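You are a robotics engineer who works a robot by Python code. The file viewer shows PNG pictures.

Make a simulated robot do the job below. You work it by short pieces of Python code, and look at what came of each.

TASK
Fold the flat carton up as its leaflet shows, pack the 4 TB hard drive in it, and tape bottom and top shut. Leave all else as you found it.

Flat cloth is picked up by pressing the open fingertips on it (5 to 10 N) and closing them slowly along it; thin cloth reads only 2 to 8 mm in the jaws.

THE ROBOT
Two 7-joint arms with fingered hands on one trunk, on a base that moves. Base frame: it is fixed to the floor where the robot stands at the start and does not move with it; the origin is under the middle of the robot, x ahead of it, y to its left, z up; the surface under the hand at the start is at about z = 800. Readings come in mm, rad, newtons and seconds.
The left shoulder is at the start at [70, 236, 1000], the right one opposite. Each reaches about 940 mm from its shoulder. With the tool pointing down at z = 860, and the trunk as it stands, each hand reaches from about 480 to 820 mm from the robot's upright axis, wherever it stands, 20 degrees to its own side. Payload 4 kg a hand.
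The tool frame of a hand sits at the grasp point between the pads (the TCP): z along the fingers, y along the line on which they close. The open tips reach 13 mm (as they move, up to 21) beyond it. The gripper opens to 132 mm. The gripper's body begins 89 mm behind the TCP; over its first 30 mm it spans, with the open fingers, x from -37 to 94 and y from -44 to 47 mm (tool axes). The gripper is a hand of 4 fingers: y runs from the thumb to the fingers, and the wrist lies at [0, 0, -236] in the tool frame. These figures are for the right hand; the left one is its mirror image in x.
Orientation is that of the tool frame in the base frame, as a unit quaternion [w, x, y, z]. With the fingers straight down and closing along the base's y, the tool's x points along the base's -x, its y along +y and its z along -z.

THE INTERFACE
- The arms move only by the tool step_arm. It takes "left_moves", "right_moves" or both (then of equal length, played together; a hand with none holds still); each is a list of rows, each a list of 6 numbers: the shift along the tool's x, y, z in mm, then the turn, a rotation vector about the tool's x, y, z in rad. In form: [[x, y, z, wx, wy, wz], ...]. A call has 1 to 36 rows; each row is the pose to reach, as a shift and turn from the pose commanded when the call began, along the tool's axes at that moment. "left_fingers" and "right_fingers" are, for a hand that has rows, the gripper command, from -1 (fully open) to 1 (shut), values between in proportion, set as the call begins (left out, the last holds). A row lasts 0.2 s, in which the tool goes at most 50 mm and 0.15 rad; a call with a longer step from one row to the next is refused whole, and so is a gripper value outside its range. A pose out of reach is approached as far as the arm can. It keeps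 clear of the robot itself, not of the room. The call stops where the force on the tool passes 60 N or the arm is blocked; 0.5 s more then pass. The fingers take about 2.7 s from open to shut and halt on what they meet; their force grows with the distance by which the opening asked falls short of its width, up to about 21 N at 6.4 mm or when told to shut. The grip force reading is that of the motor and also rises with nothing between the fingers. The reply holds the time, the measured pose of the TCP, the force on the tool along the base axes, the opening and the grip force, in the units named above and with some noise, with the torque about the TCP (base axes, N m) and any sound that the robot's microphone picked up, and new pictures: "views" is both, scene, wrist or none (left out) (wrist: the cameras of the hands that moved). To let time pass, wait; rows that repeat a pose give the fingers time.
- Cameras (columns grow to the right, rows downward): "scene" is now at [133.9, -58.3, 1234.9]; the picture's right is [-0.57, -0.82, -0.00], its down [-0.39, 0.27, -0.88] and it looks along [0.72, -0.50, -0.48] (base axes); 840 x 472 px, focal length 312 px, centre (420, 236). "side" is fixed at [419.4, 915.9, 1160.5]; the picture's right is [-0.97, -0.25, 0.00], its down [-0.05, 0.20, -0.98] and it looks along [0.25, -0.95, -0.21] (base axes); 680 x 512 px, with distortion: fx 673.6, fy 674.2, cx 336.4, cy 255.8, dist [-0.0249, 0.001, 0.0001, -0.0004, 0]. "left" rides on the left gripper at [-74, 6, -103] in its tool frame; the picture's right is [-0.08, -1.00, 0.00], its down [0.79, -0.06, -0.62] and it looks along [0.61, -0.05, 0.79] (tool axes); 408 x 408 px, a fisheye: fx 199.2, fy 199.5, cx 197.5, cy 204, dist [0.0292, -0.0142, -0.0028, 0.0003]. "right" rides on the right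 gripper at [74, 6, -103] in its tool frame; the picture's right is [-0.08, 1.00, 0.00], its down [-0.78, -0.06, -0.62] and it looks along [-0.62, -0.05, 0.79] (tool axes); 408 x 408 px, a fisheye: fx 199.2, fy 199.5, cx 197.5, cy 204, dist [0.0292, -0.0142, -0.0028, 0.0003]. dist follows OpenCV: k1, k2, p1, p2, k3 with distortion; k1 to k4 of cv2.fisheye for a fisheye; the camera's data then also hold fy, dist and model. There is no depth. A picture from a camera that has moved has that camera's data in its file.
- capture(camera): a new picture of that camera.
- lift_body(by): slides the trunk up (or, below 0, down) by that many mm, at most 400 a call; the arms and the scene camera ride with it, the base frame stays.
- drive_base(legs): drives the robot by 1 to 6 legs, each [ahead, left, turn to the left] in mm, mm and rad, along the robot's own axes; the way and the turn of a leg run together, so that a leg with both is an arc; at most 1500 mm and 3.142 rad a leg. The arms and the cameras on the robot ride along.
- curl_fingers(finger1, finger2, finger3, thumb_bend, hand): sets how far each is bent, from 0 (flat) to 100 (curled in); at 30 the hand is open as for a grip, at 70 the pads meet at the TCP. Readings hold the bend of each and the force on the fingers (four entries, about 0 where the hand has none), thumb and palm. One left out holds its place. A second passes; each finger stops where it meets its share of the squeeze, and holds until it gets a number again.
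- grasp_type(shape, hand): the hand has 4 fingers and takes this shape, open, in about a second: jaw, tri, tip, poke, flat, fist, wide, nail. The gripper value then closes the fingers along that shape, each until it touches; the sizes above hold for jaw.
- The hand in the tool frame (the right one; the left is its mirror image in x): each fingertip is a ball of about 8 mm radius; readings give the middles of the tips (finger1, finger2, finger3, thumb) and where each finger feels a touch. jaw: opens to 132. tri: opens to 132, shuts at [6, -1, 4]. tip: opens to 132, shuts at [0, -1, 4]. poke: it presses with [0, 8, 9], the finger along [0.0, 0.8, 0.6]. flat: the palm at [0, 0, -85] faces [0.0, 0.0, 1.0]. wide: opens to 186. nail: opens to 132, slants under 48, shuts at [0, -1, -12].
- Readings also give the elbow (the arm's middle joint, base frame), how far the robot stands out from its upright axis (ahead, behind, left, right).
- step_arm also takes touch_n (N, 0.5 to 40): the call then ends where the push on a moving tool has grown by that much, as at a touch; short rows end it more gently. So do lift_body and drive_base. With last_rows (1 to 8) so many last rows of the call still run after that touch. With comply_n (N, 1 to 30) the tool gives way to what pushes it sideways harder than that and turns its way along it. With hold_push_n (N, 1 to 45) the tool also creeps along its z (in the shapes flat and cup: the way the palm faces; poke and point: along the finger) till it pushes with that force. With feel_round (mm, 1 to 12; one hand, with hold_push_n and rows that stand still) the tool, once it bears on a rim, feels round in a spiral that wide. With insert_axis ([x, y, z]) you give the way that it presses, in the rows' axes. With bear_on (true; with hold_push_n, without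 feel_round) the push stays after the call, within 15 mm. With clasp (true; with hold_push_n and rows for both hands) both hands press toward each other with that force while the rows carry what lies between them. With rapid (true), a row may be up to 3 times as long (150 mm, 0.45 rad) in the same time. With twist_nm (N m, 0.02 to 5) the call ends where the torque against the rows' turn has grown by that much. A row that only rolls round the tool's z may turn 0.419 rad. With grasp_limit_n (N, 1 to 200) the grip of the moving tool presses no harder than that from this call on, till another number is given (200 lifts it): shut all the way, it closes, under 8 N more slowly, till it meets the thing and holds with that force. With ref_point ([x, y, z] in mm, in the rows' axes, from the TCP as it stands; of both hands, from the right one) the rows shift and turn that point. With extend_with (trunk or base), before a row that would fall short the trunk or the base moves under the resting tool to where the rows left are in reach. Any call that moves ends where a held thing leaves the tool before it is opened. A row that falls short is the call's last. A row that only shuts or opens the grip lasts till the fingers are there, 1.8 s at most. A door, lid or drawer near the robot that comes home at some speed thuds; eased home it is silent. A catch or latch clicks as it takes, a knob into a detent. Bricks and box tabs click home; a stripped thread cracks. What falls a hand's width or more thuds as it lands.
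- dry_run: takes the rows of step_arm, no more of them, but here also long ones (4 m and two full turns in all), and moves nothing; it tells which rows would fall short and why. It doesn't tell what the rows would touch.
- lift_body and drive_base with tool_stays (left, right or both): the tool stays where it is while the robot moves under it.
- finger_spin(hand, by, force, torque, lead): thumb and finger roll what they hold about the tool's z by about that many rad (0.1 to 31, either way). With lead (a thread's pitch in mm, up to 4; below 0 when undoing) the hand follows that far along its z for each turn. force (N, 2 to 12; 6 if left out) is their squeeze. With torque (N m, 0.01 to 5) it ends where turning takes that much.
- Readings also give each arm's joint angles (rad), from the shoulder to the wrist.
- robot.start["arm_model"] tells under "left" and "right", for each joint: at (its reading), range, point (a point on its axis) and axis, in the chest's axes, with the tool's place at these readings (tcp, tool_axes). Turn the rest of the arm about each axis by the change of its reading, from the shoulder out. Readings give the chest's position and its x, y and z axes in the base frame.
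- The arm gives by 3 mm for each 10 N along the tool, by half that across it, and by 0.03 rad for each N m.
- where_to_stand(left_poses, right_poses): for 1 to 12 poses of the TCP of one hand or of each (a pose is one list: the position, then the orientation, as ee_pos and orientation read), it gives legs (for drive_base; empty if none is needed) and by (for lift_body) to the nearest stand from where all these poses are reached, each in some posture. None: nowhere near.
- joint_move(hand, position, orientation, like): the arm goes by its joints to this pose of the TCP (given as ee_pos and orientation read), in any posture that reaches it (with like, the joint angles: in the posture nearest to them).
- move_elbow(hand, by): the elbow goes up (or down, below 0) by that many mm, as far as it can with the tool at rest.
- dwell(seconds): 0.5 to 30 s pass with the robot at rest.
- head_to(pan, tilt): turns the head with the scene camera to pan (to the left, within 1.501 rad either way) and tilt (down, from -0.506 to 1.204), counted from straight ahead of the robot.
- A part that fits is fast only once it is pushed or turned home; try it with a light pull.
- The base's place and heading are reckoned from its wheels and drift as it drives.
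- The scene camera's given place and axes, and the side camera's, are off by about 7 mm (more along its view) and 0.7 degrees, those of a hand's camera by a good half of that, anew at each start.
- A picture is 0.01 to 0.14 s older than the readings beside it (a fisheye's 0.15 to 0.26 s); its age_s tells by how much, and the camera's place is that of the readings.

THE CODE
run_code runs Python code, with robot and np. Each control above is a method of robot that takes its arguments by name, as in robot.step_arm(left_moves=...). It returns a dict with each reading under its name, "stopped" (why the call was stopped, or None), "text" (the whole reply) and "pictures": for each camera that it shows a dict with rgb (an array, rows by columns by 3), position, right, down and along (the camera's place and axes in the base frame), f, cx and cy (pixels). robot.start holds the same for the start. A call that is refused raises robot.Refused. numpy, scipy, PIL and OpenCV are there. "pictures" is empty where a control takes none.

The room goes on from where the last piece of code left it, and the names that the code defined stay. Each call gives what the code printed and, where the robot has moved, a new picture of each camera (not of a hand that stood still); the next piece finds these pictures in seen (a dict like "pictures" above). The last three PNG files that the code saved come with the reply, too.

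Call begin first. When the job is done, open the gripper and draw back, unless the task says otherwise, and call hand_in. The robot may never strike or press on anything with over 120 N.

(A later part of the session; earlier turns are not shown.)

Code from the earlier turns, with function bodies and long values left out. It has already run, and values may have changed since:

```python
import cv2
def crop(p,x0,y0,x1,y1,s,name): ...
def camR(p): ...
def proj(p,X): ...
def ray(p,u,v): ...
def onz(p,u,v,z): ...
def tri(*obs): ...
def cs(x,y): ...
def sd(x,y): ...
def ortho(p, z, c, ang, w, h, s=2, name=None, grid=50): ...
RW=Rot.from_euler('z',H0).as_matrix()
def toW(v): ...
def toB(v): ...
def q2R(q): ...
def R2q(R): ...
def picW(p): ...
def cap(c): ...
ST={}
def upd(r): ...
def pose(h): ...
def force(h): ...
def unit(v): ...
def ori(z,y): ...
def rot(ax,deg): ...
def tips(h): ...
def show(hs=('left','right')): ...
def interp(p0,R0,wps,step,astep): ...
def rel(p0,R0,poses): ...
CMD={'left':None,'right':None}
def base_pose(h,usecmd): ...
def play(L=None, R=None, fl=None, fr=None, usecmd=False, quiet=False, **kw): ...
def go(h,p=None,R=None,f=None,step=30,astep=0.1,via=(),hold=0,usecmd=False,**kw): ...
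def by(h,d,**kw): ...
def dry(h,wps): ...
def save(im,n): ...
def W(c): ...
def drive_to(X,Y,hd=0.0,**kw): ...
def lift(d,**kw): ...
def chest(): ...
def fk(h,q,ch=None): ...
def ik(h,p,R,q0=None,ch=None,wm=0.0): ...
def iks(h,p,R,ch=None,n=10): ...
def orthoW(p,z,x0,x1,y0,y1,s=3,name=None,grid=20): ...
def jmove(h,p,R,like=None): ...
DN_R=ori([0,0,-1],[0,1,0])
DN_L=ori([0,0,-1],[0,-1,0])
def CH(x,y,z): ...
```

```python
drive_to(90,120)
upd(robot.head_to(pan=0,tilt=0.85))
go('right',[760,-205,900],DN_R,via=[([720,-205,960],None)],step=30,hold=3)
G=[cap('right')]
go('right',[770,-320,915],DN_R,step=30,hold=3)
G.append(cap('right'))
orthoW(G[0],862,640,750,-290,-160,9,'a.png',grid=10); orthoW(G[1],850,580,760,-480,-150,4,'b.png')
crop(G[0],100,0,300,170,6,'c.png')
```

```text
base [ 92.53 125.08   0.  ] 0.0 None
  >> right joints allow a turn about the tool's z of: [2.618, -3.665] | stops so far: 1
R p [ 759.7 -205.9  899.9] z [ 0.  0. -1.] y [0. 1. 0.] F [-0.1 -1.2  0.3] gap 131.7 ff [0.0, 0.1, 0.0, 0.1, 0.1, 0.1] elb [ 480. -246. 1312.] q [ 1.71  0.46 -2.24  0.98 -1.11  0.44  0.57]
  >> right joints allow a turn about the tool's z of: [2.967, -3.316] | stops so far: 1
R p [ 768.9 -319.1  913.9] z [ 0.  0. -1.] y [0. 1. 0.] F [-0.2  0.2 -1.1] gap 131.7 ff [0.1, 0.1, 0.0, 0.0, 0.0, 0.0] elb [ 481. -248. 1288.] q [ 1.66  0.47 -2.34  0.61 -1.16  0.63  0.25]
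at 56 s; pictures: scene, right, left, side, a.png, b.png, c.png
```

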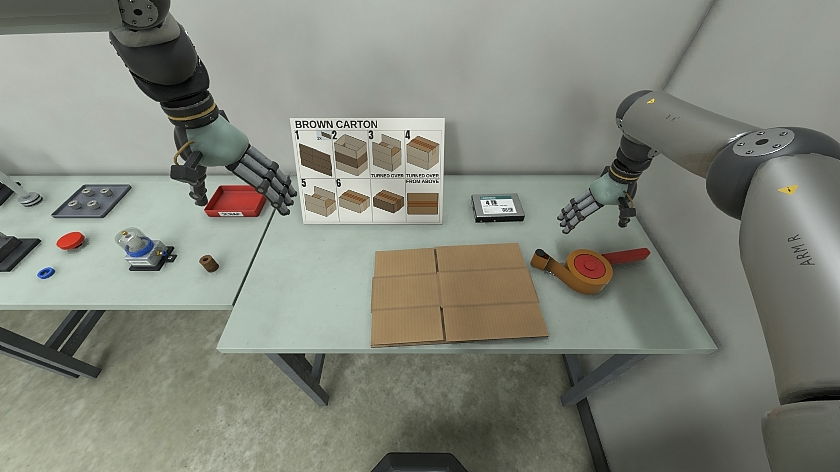

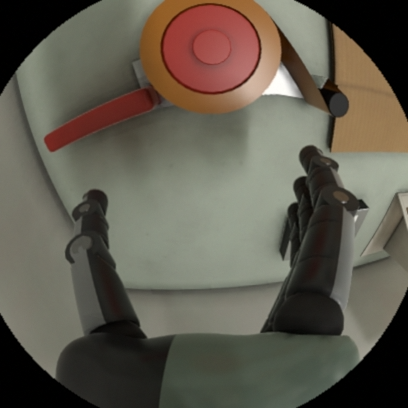

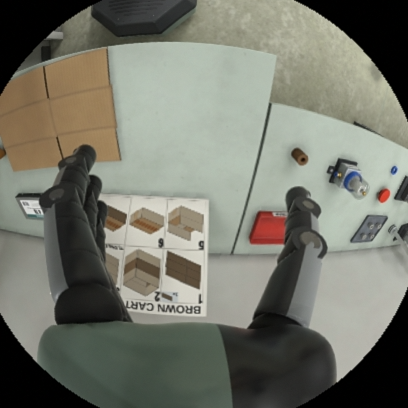

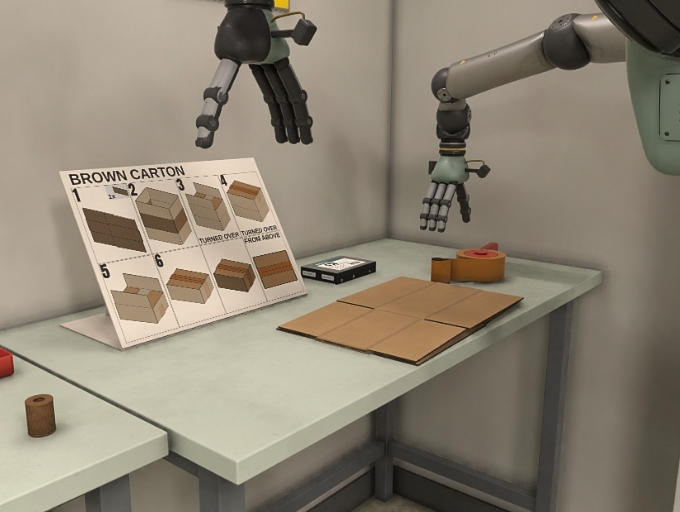

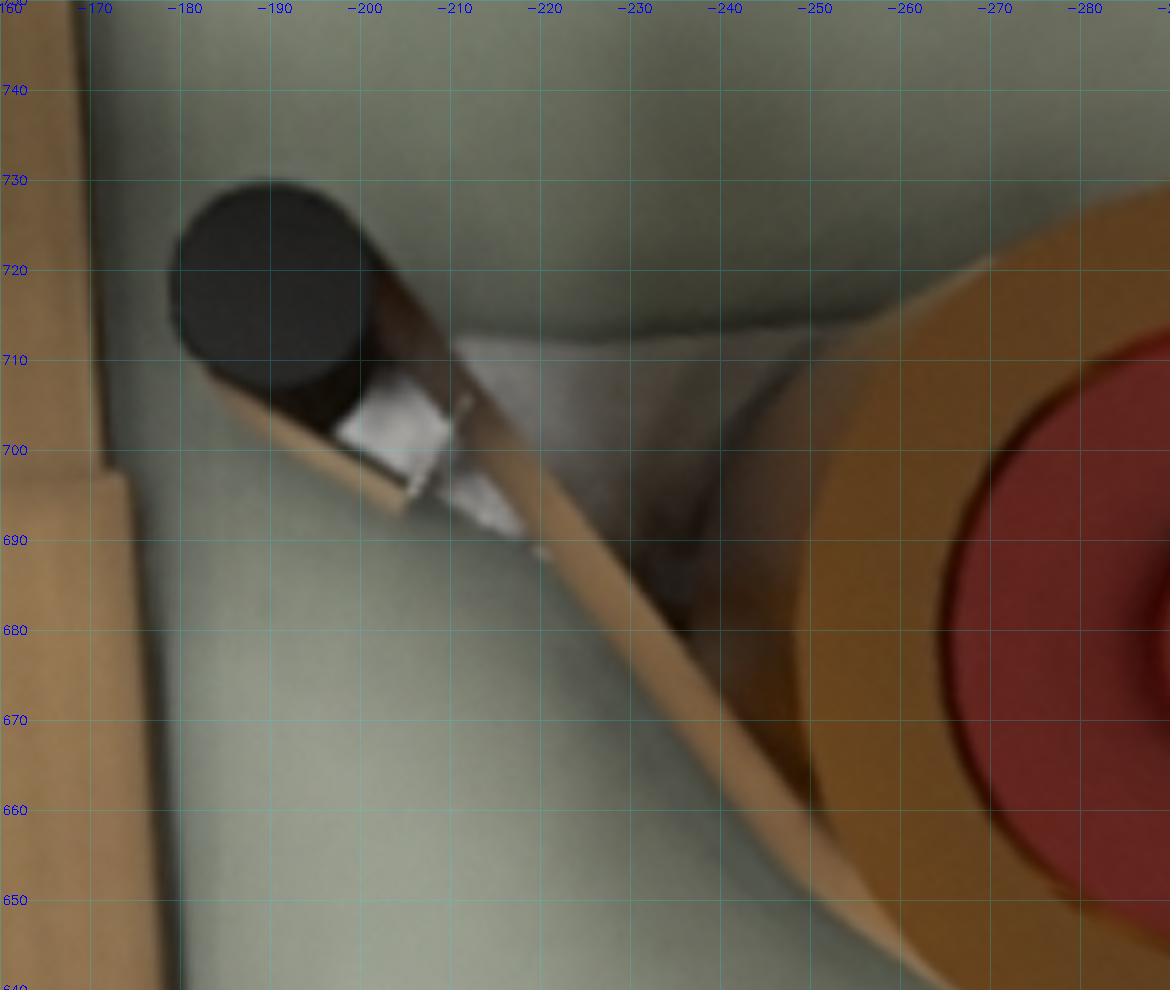

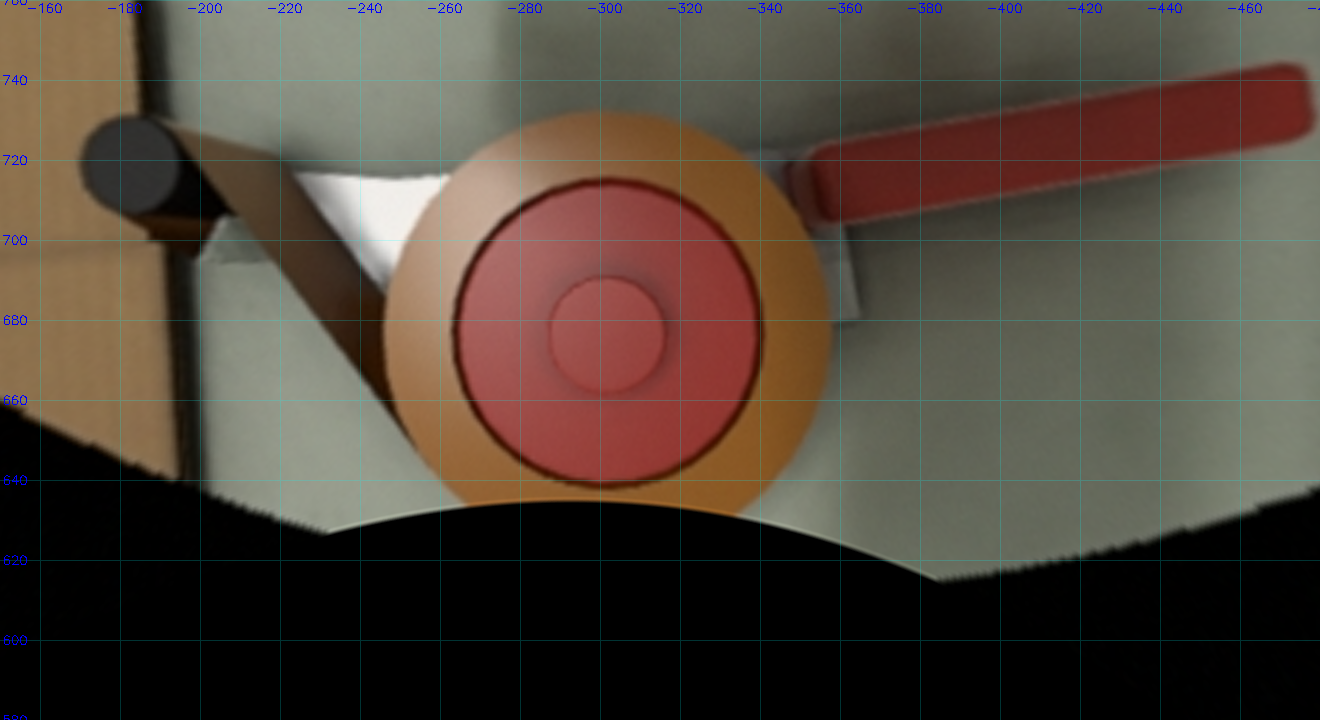

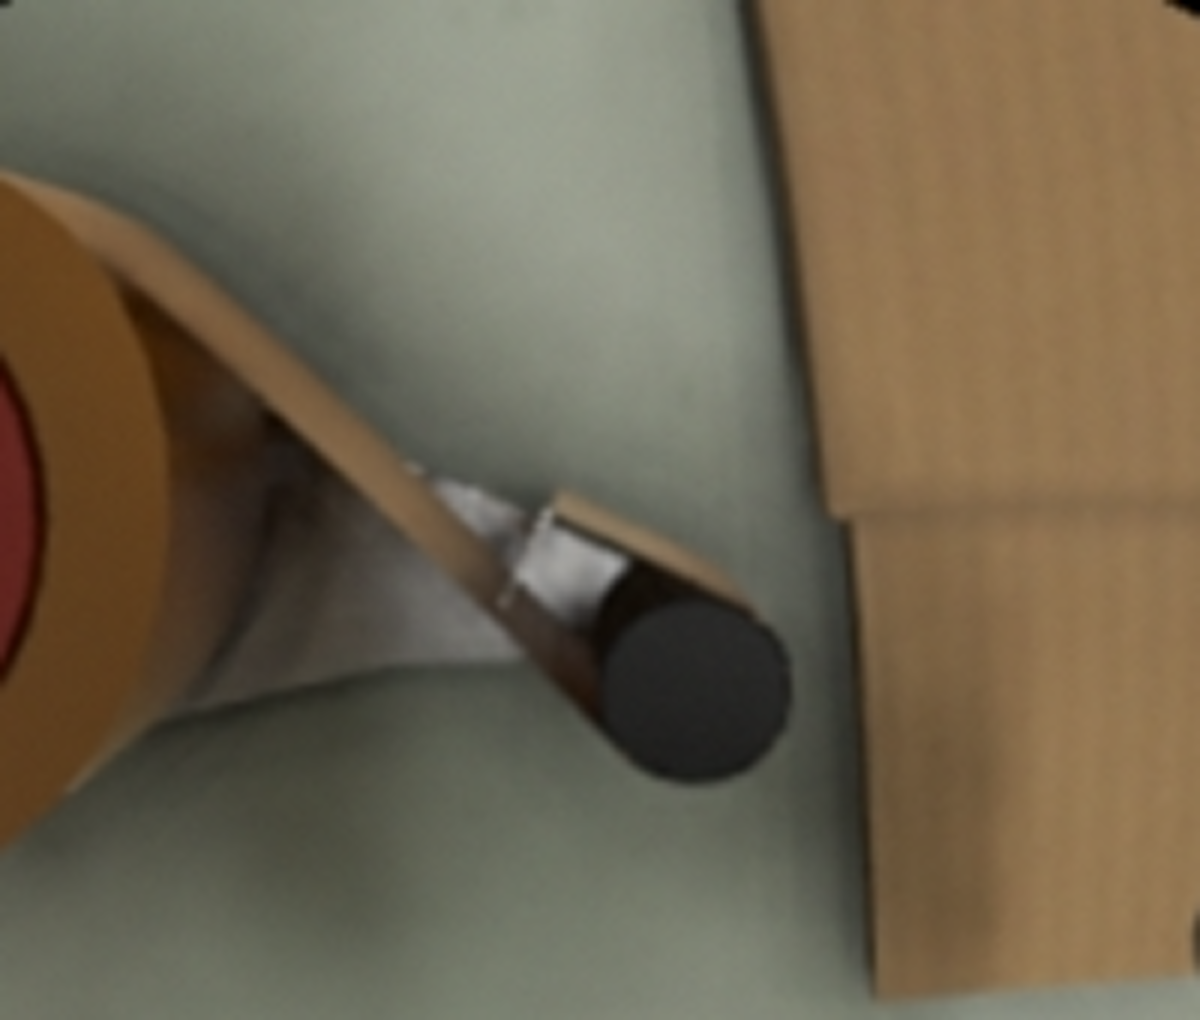

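```python
GUN0=dict(roller=(718.5,-190.3),roll=(679,-300),blade=(695,-205.5))
go('right',[620,-200,1000],DN_R,via=[([760,-300,960],None)],step=40,quiet=True)
go('left',[560,250,1060],ori([0,0,-1],[1,0,0]),step=40,astep=0.14)
def shape(h,s):
    r=upd(robot.grasp_type(shape=s,hand=h)); return r
def curl(h,f=None,t=None,**k):
    if f is not None: k.update(finger1=f,finger2=f,finger3=f)
    if t is not None: k['thumb_bend']=t
    return upd(robot.curl_fingers(hand=h,**k))
ims=[]
def snapL(lbl):
    p=cap('side'); u,v=proj(p,pose('left')[0]+[0,0,50])[0].astype(int)
    im=cv2.resize(p['rgb'][max(v-90,0):max(v-90,0)+180,u-100:u+100],None,fx=2,fy=2,interpolation=cv2.INTER_CUBIC).copy()
    cv2.putText(im,lbl,(5,20),0,0.7,(255,0,0),2); ims.append(im); print(lbl,ST['left_fingertips'],ST['left_bend'])
snapL('jaw')
for s in('flat','wide','poke','fist','jaw'):
    shape('left',s); snapL(s)
for f,t in((0,0),(15,15),(50,50),(50,100),(100,0),(70,30)):
    curl('left',f,t); snapL('f%d t%d'%(f,t))
shape('left','jaw')
save(np.vstack([np.hstack(ims[i:i+4]) for i in(0,4,8)]),'a.png')
```

```text
>> right joints allow a turn about the tool's z of: [2.094, -3.84] | stops so far: 1
  >> left joints allow a turn about the tool's z of: [6.109, 0.0] | stops so far: 1
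L p [ 560.   248.1 1060.1] z [-0. -0. -1.] y [ 1.  0. -0.] F [-0.5  0.3  0.5] gap 132.1 ff [0.1, 0.0, 0.1, 0.0, 0.0, 0.0] elb [ 438.  504. 1426.] q [ 2.1   0.53 -1.94  2.01 -1.3   0.37  3.03]
jaw [[-21.6, 74.5, 5.1], [-0.1, 73.6, 5.8], [22.8, 74.3, 4.7], [-0.5, -76.4, 4.4]] [30.0, 30.0, 30.0, 30.0]
flat [[-23.1, 11.7, 14.0], [0.0, 29.7, 15.3], [23.2, 12.1, 14.0], [-0.1, 20.2, 1.5]] [63.0, 53.0, 63.0, 28.0]
wide [[-23.0, 99.9, -10.5], [-0.8, 96.9, -7.2], [23.3, 101.0, -10.1], [-1.0, -89.2, -4.2]] [5.0, 8.0, 5.0, 31.0]
poke [[-22.6, 8.9, -31.8], [0.5, 9.2, -29.0], [23.1, 8.8, -31.4], [0.3, 1.7, 5.1]] [81.0, 79.0, 81.0, 86.0]
fist [[-22.9, -39.5, -97.9], [-0.8, 1.0, 8.4], [22.6, -40.0, -101.7], [-0.3, -6.6, 1.3]] [100.0, 72.0, 100.0, 36.0]
jaw [[-23.3, 55.6, 10.4], [-0.5, 58.0, 10.6], [22.8, 61.8, 9.5], [-0.2, -71.1, 5.1]] [40.0, 39.0, 36.0, 30.0]
f0 t0 [[-23.5, 101.9, -12.1], [0.5, 102.5, -11.5], [22.7, 103.1, -12.4], [-0.3, -94.1, -8.0]] [2.0, 0.0, 0.0, 1.0]
f15 t15 [[-22.6, 89.4, -2.9], [0.9, 94.4, -5.2], [23.0, 93.8, -4.8], [-0.4, -89.1, -4.5]] [15.0, 9.0, 10.0, 13.0]
f50 t50 [[-23.5, 61.1, 8.4], [0.5, 71.8, 6.9], [22.8, 60.9, 8.0], [-0.3, -75.2, 2.5]] [38.0, 31.0, 38.0, 31.0]
f50 t100 [[-22.7, 42.7, 6.6], [0.4, 54.7, 7.7], [23.4, 43.8, 5.6], [0.1, -5.8, 0.4]] [49.0, 41.0, 48.0, 72.0]
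f100 t0 [[-22.2, 1.8, -5.5], [0.3, 10.8, 1.7], [22.9, 2.7, -4.6], [-0.6, -55.0, 6.3]] [75.0, 70.0, 75.0, 48.0]
f70 t30 [[-22.8, 5.7, 3.8], [0.3, 8.5, 5.3], [23.2, 5.8, 4.6], [0.3, -70.5, 5.1]] [71.0, 70.0, 71.0, 33.0]
at 76 s; pictures: scene, right, left, side, a.png
```

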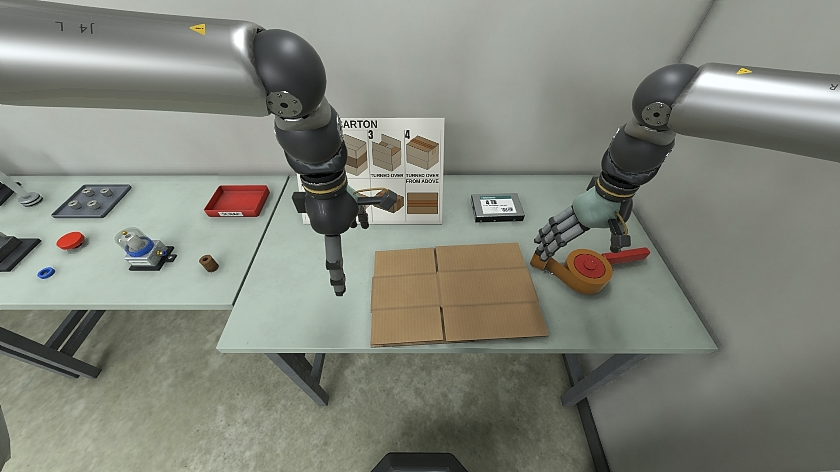

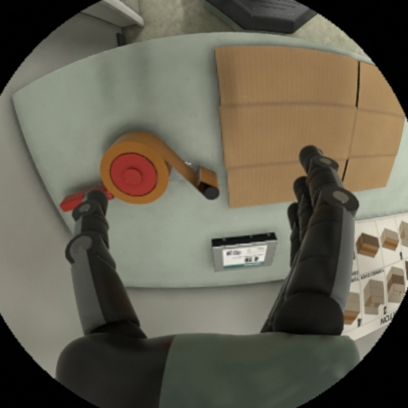

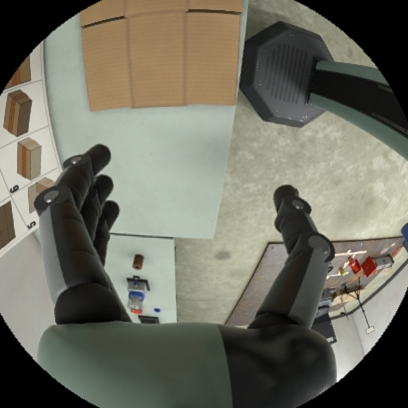

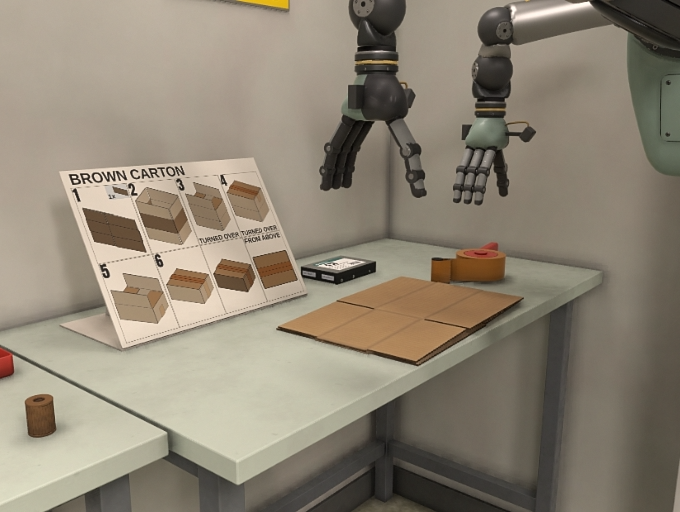

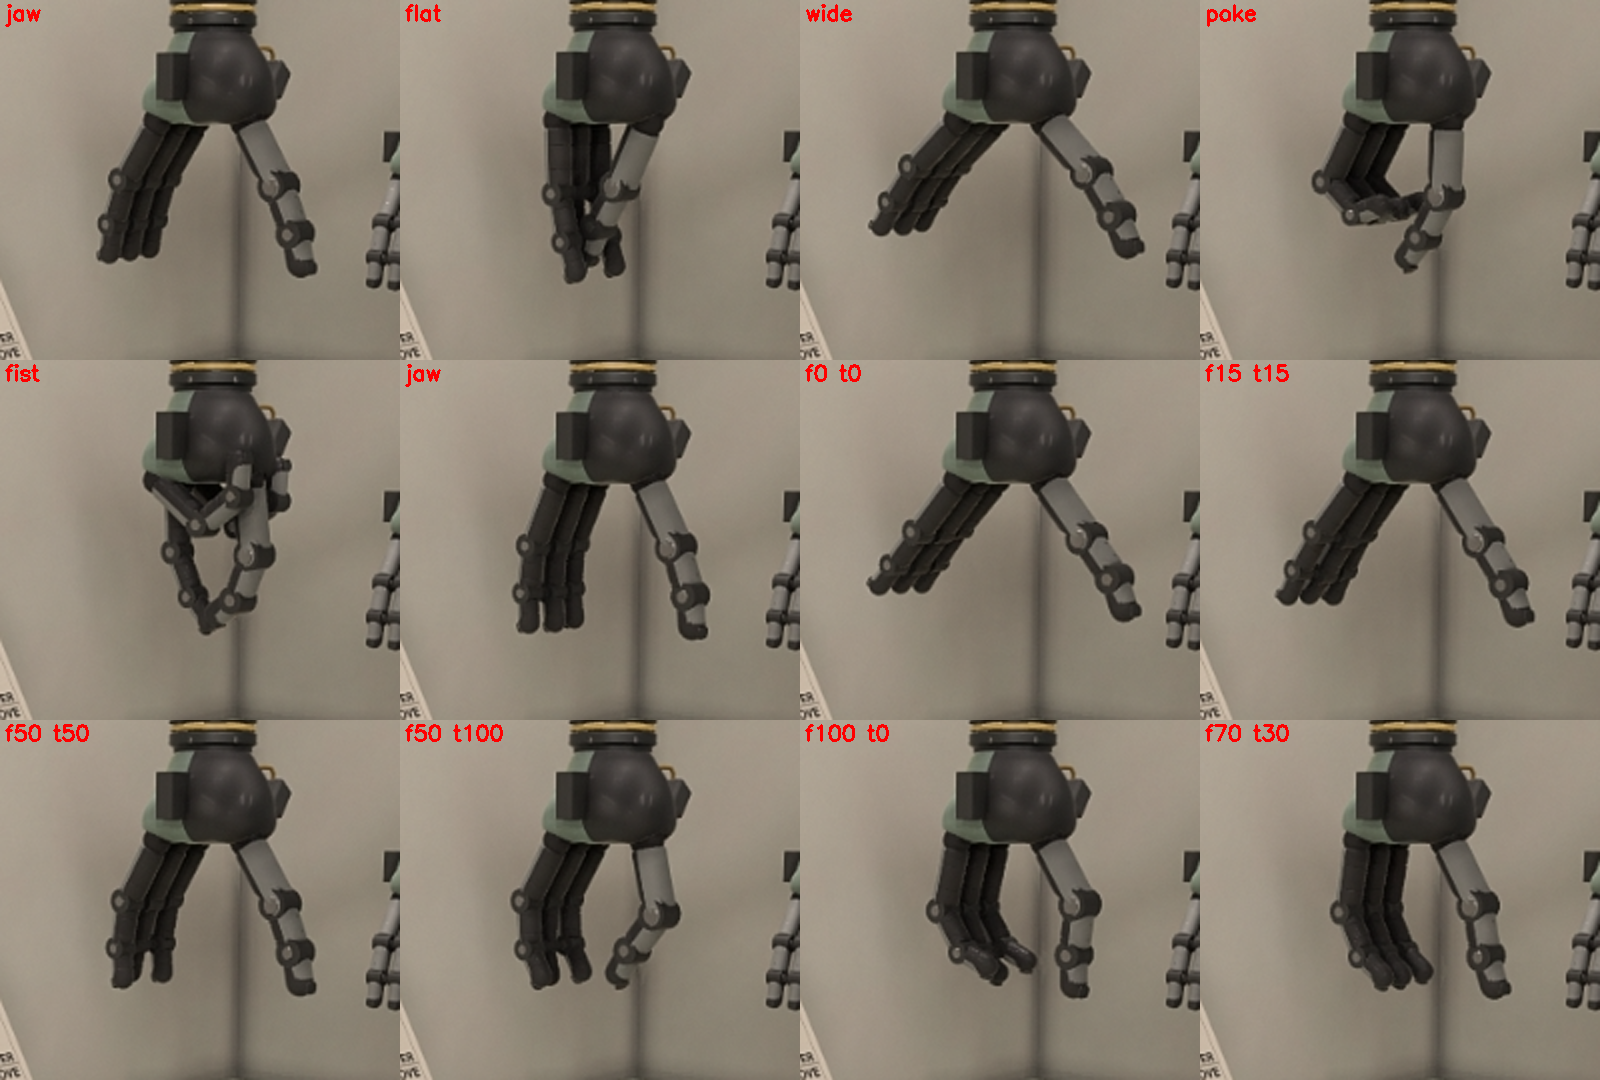

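```python
sc=cap('scene')
print(onz(sc,303,224,809),onz(sc,442,223,809))
print(tri((sc,290.5,118.5),(cap('side'),59.5,171.5)),tri((sc,444.5,118.5),(cap('side'),254,157.5)))
Rl=ori([0.55,0,-0.83],[0,-1,0])
go('left',[740,200,930],Rl,via=[([600,250,1060],DN_L)],f=-1,step=30,hold=3)
p=cap('left')
A=onz(sc,303,224,809);B=onz(sc,442,223,809);C=tri((sc,290.5,118.5),(cap('side'),59.5,171.5))[0]
def planeview(p,O,U,V,w,h,name=None):
    a,b=np.meshgrid(np.linspace(0,1,w),np.linspace(0,1,h)); X=O+a[...,None]*U+b[...,None]*V
    uv=proj(p,X.reshape(-1,3)).reshape(h,w,2).astype(np.float32); im=cv2.remap(p['rgb'],uv[...,0],uv[...,1],cv2.INTER_CUBIC)
    if name: save(im,name)
    return im
planeview(p,C,B-A,A-C,1300,950,'a.png')
planeview(cap('side'),C,B-A,A-C,1300,950,'b.png');
```

```text
[865.39 470.07 809.  ] [869.46  56.81 809.  ]
(array([1006.16,  465.6 , 1068.89]), [2.4, 2.4]) (array([ 993.16,   58.38, 1072.92]), [0.3, 0.3])
  >> left joints allow a turn about the tool's z of: [4.538, -1.92] | stops so far: 1
L p [739.5 199.  928. ] z [ 0.56 -0.   -0.83] y [-0. -1. -0.] F [ 0.8 -0.1  0.2] gap 131.9 ff [0.0, 0.0, 0.1, 0.1, 0.0, 0.1] elb [ 495.  428. 1352.] q [ 1.83  0.27 -2.2   1.71 -0.89 -0.41  1.4 ]
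at 82 s; pictures: scene, left, side, a.png, b.png
```

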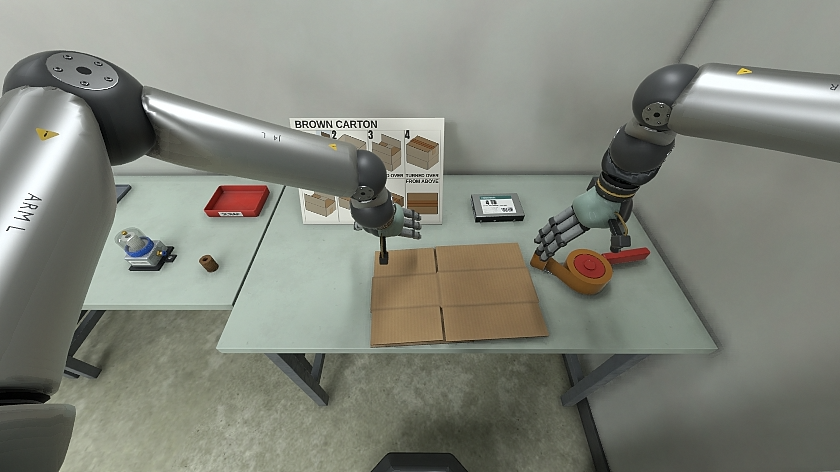

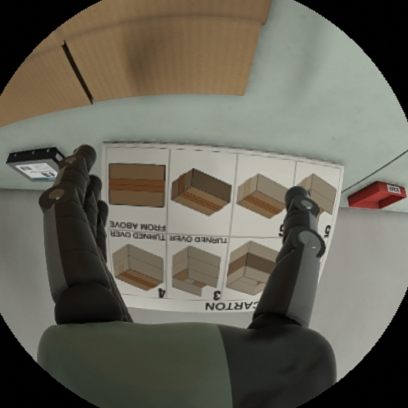

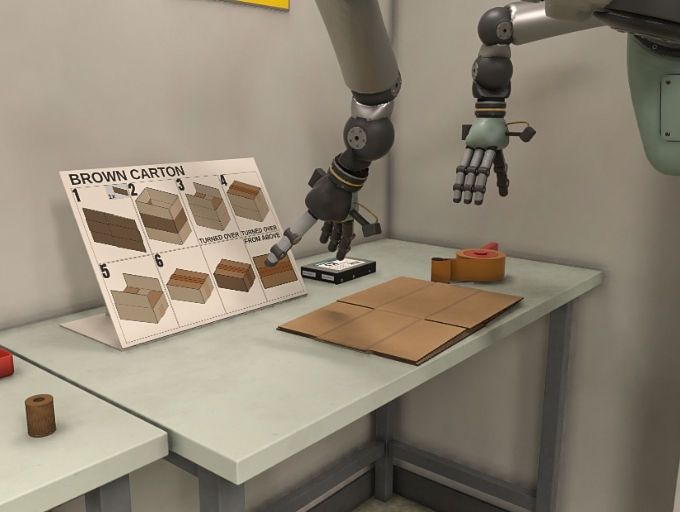

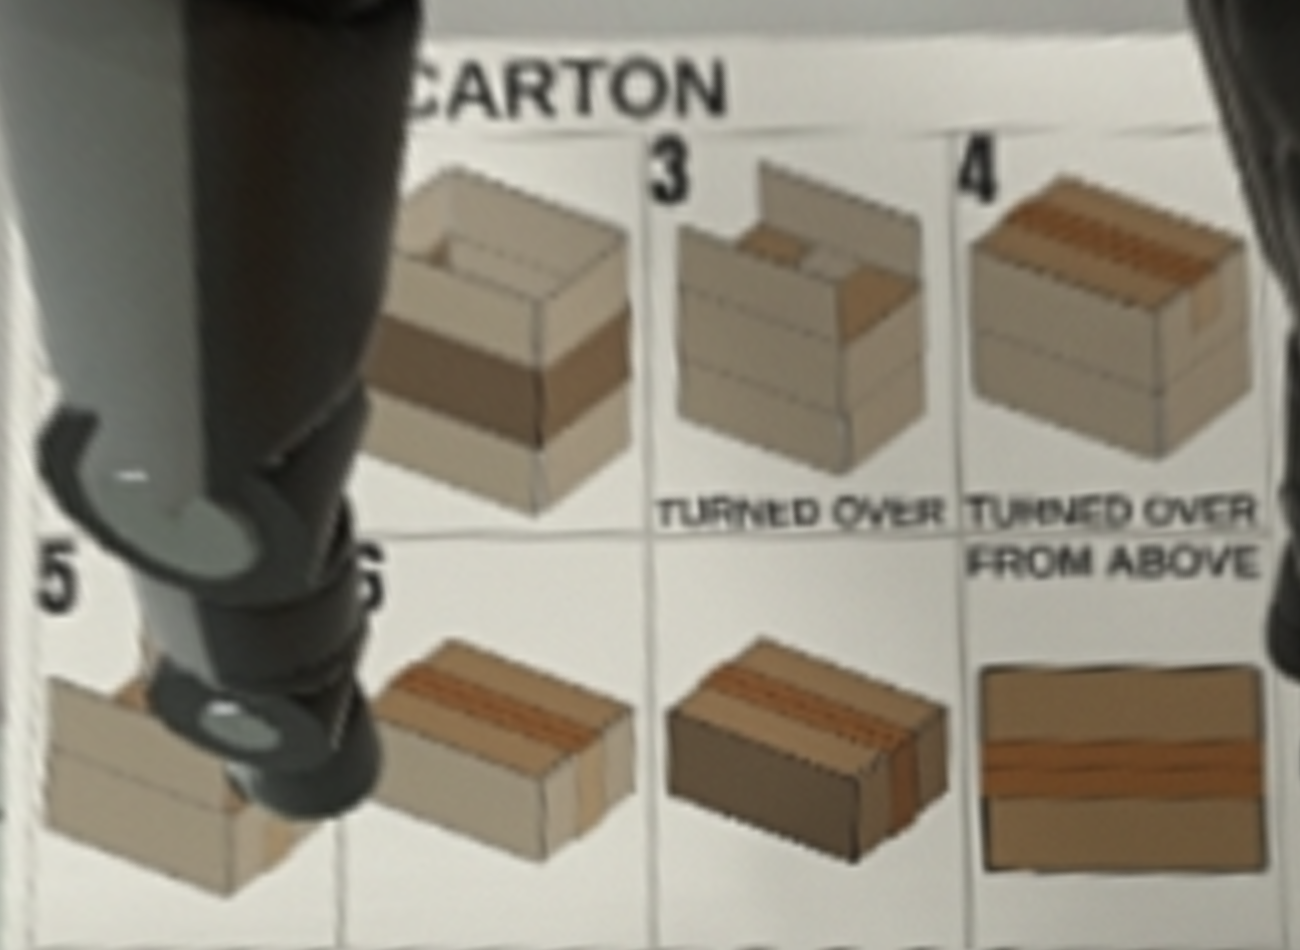

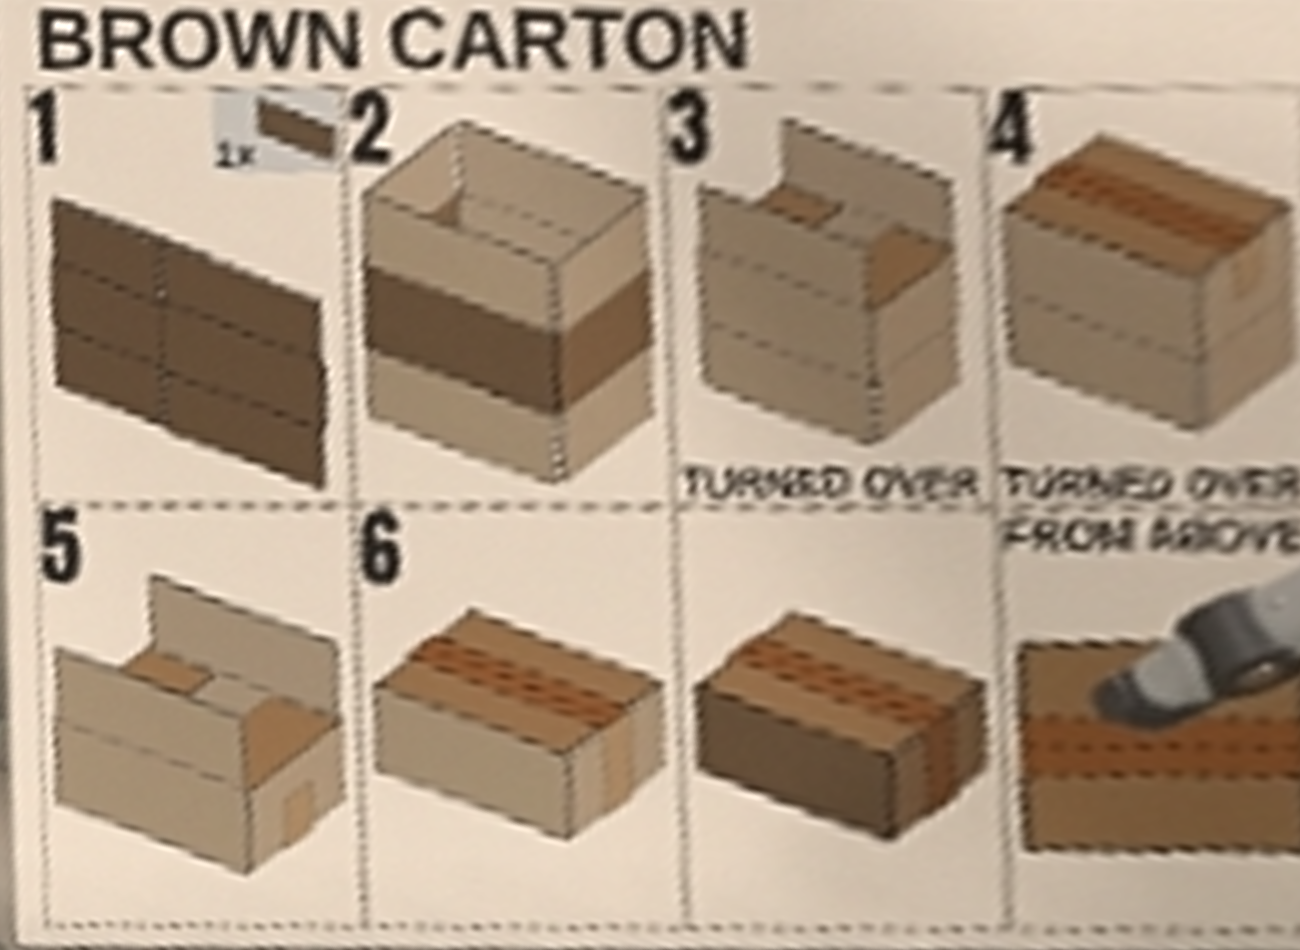

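```python
go('left',[670,120,1000],DN_L,step=30,hold=3,quiet=True)
p=cap('left'); orthoW(p,815,480,800,-220,260,3,'a.png')
orthoW(cap('scene'),815,480,800,-220,260,3,'b.png')
go('left',[640,330,850],DN_L,via=[([640,330,950],None)],f=1,step=30,hold=6,quiet=True)
r=by('left',[0,0,-40],step=3,touch_n=2)
print(tips('left'),ST['left_fingertips'])
by('left',[0,0,30],quiet=True);
```

```text
>> left joints allow a turn about the tool's z of: [4.712, -1.745] | stops so far: 1
  >> left joints allow a turn about the tool's z of: [4.189, -2.094] | stops so far: 1
  >> left joints allow a turn about the tool's z of: [4.189, -2.094] | stops so far: 1 | stopped in row 14 (left hand): the force on the tool changed by as much as was asked; the commanded pose now lies on the row's line, as far along as the tool got
L p [639.7 329.7 814.8] z [-0. -0. -1.] y [ 0. -1.  0.] F [-0.6  0.4  0.6] gap 0.0 ff [0.1, 0.0, 0.0, 0.1, 0.0, 0.0] elb [ 476.  508. 1283.] q [ 1.65  0.52 -2.19  1.57 -0.99  0.07  1.04]
STOPPED: stopped in row 14 (left hand): the force on the tool changed by as much as was asked; the commanded pose now lies on the row's line, as far along as the tool got
[[616.7  335.59 815.12]
 [639.8  320.09 808.82]
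 [662.8  336.21 814.45]
 [639.7  332.4  813.89]] [[-23.0, -5.9, -0.3], [0.1, 9.6, 6.0], [23.1, -6.5, 0.3], [0.0, -2.7, 0.9]]
  >> left joints allow a turn about the tool's z of: [4.189, -2.094] | stops so far: 1
at 92 s; pictures: scene, left, side, a.png, b.png
```

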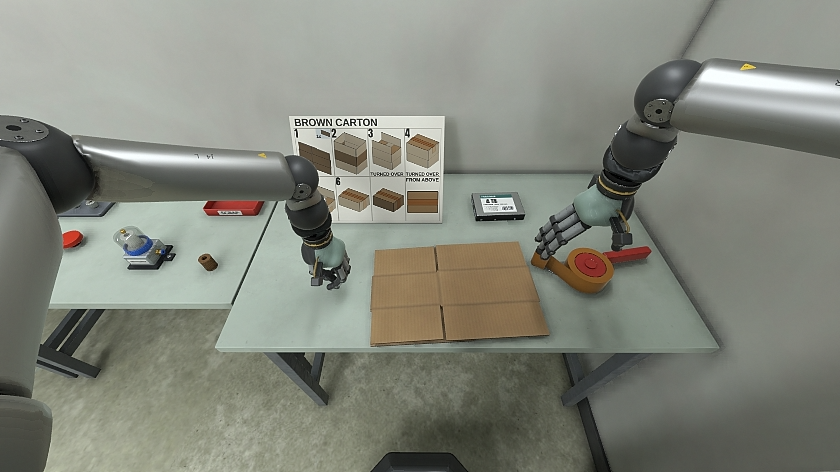

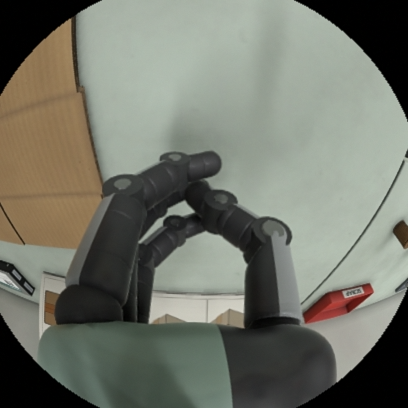

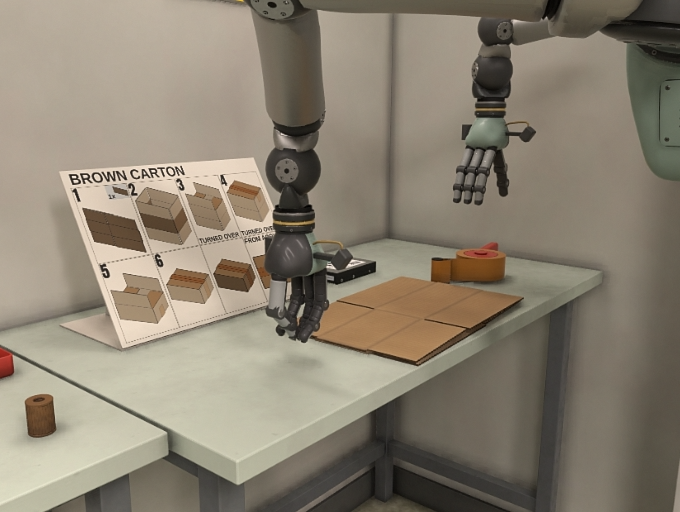

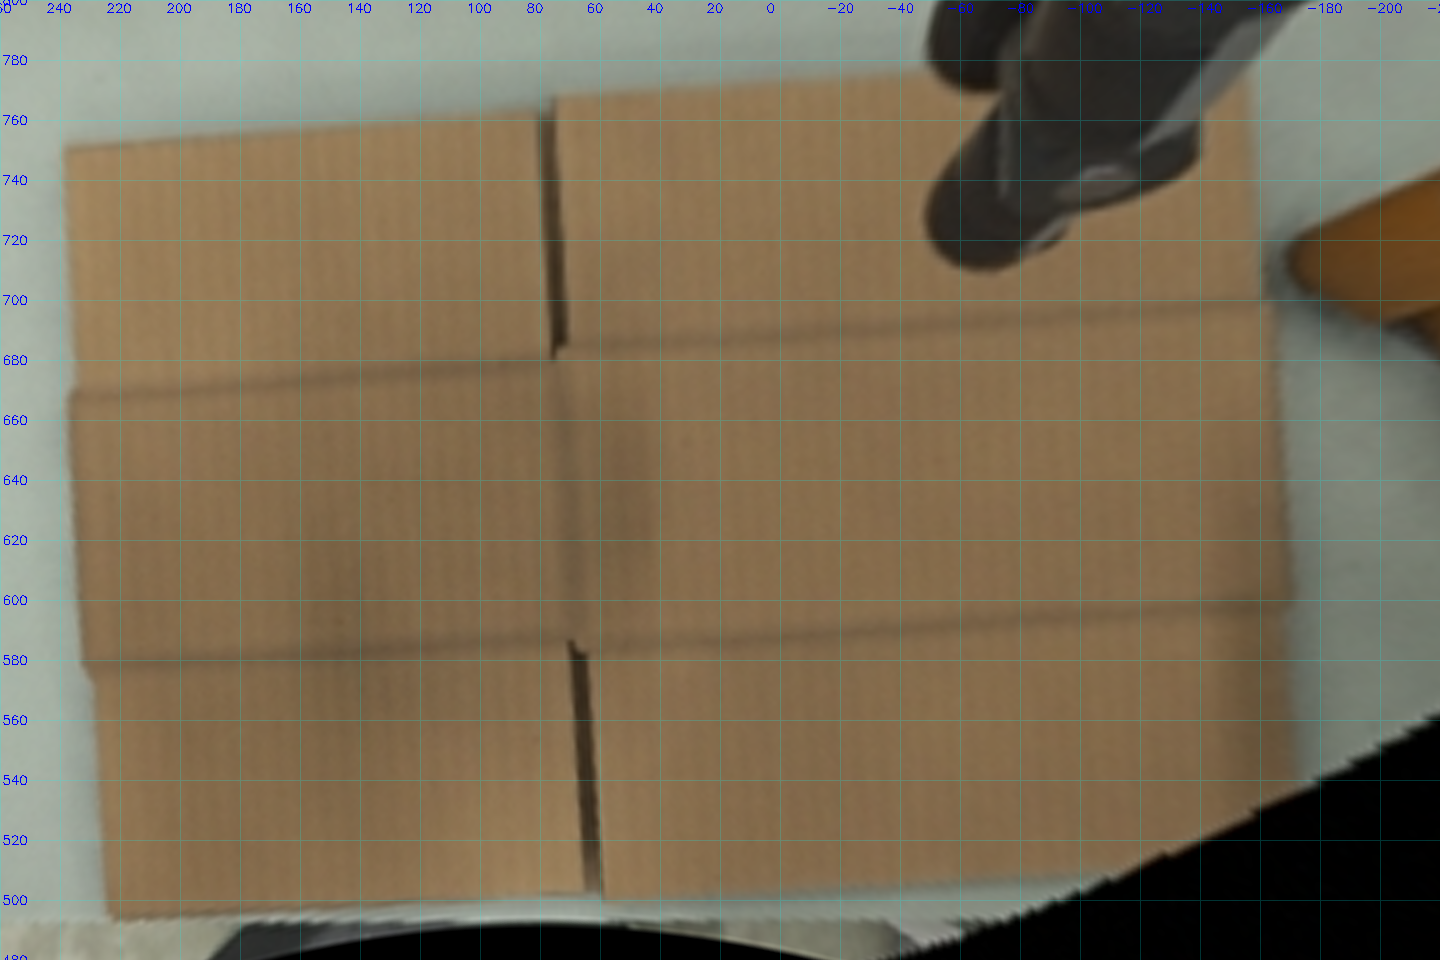

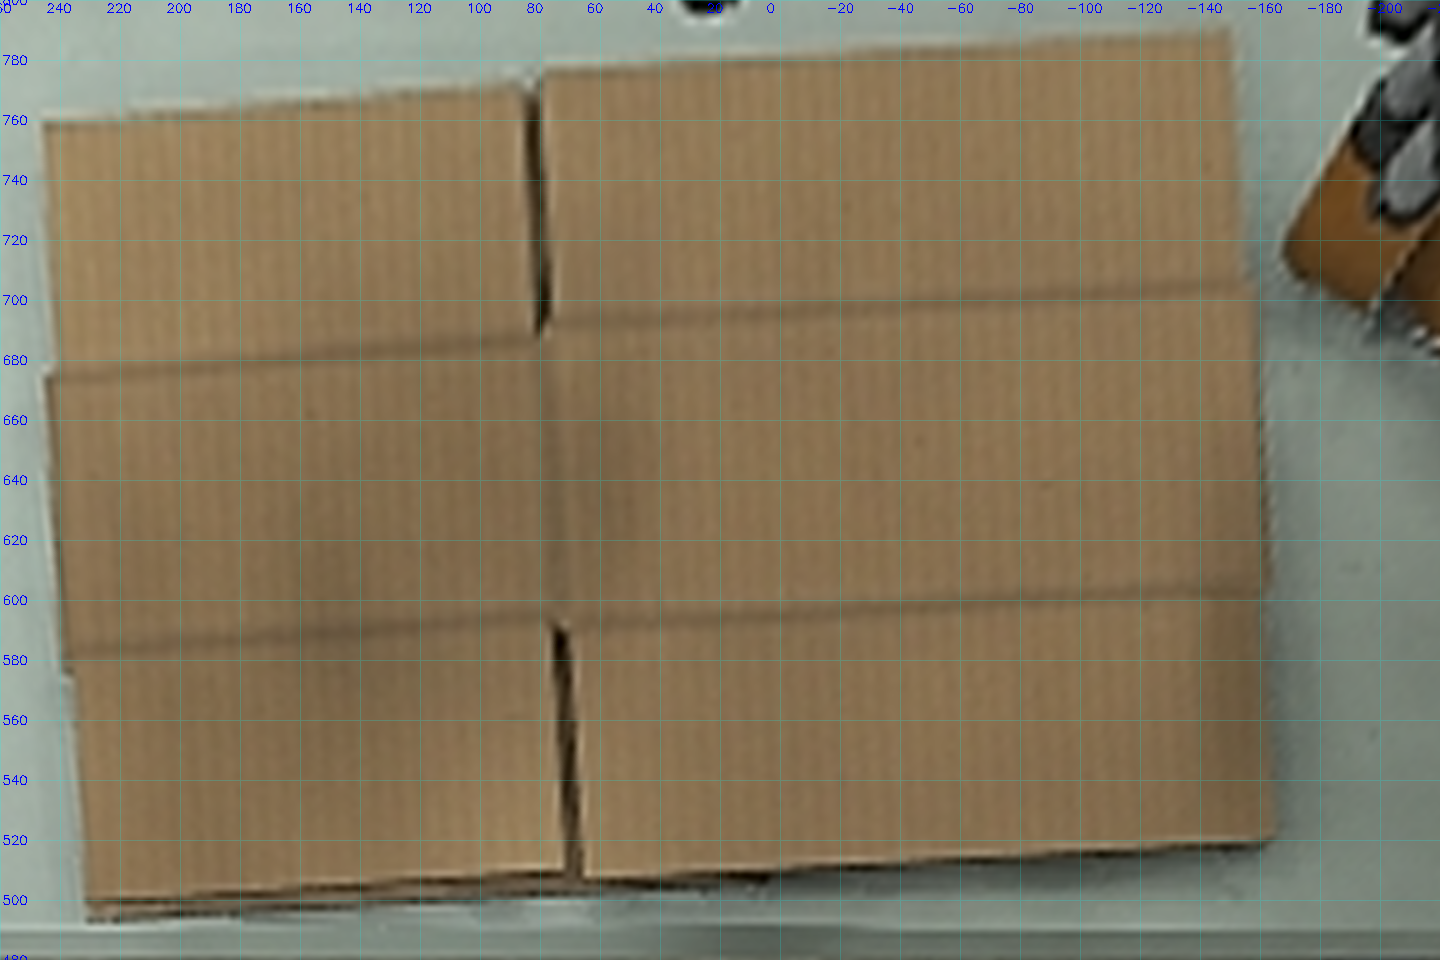

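```python
_play=play
import io,contextlib
def play(*a,**k):
    b=io.StringIO()
    with contextlib.redirect_stdout(b): r=_play(*a,**k)
    import re
    for l in b.getvalue().split('\n'):
        if l.startswith('  >>'):
            parts=[x for x in l[5:].split(' | ') if not('joints allow a turn' in x or x.startswith('stops so far') or x.startswith('stopped in'))]
            if parts: print('  >>',' | '.join(parts))
        elif l: print(l[:260])
    if k.get('quiet') and r['stopped']: print('STOPPED:',r['stopped'][:120])
    return r
V=[]
def addv(c): 
    p=cap(c); p['cam']=c; V.append(p)
go('left',[600,380,1000],DN_L,f=-1,step=40,quiet=True)
go('right',[600,-300,1050],DN_R,step=40,quiet=True)
addv('scene'); addv('side')
upd(robot.head_to(pan=-0.35,tilt=0.65)); addv('scene'); upd(robot.head_to(pan=0,tilt=0.85))
for p,R in[([690,-40,980],DN_R),([640,-60,930],ori([0,0,-1],[-0.7,0.7,0])),([690,20,960],ori([0,0,-1],[-1,0,0])),([660,-120,960],ori([0.3,0.2,-1],[0.5,0.8,0]))]:
    go('right',p,R,step=40,astep=0.14,hold=3,quiet=True); addv('right')
go('right',[600,-300,1050],DN_R,step=40,astep=0.14,quiet=True)
for p,R in[([690,100,980],DN_L),([640,130,930],ori([0,0,-1],[-0.7,-0.7,0])),([690,40,960],ori([0,0,-1],[-1,0,0])),([660,180,960],ori([0.3,-0.2,-1],[0.5,-0.8,0]))]:
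    go('left',p,R,step=40,astep=0.14,hold=3,quiet=True); addv('left')
go('left',[600,380,1000],DN_L,step=40,astep=0.14,quiet=True)
FE={'farL':(755,240,806),'farR':(783,-155,812),'nearR':(513,-170,812),'slotF':(684,73,812),'slotN':(585,66,812),'label':(915,-113,826),'hub':(679,-300,862),'nearL':(495,226,806)}
def patch(p,P,h=25,s=2): return orthoW(p,P[2],P[0]-h,P[0]+h,P[1]-h,P[1]+h,s,grid=0)
save(np.vstack([np.hstack([patch(v,P,30,2) for v in V]) for P in FE.values()]),'a.png')
```

```text
at 126 s; pictures: scene, right, left, side, a.png
```

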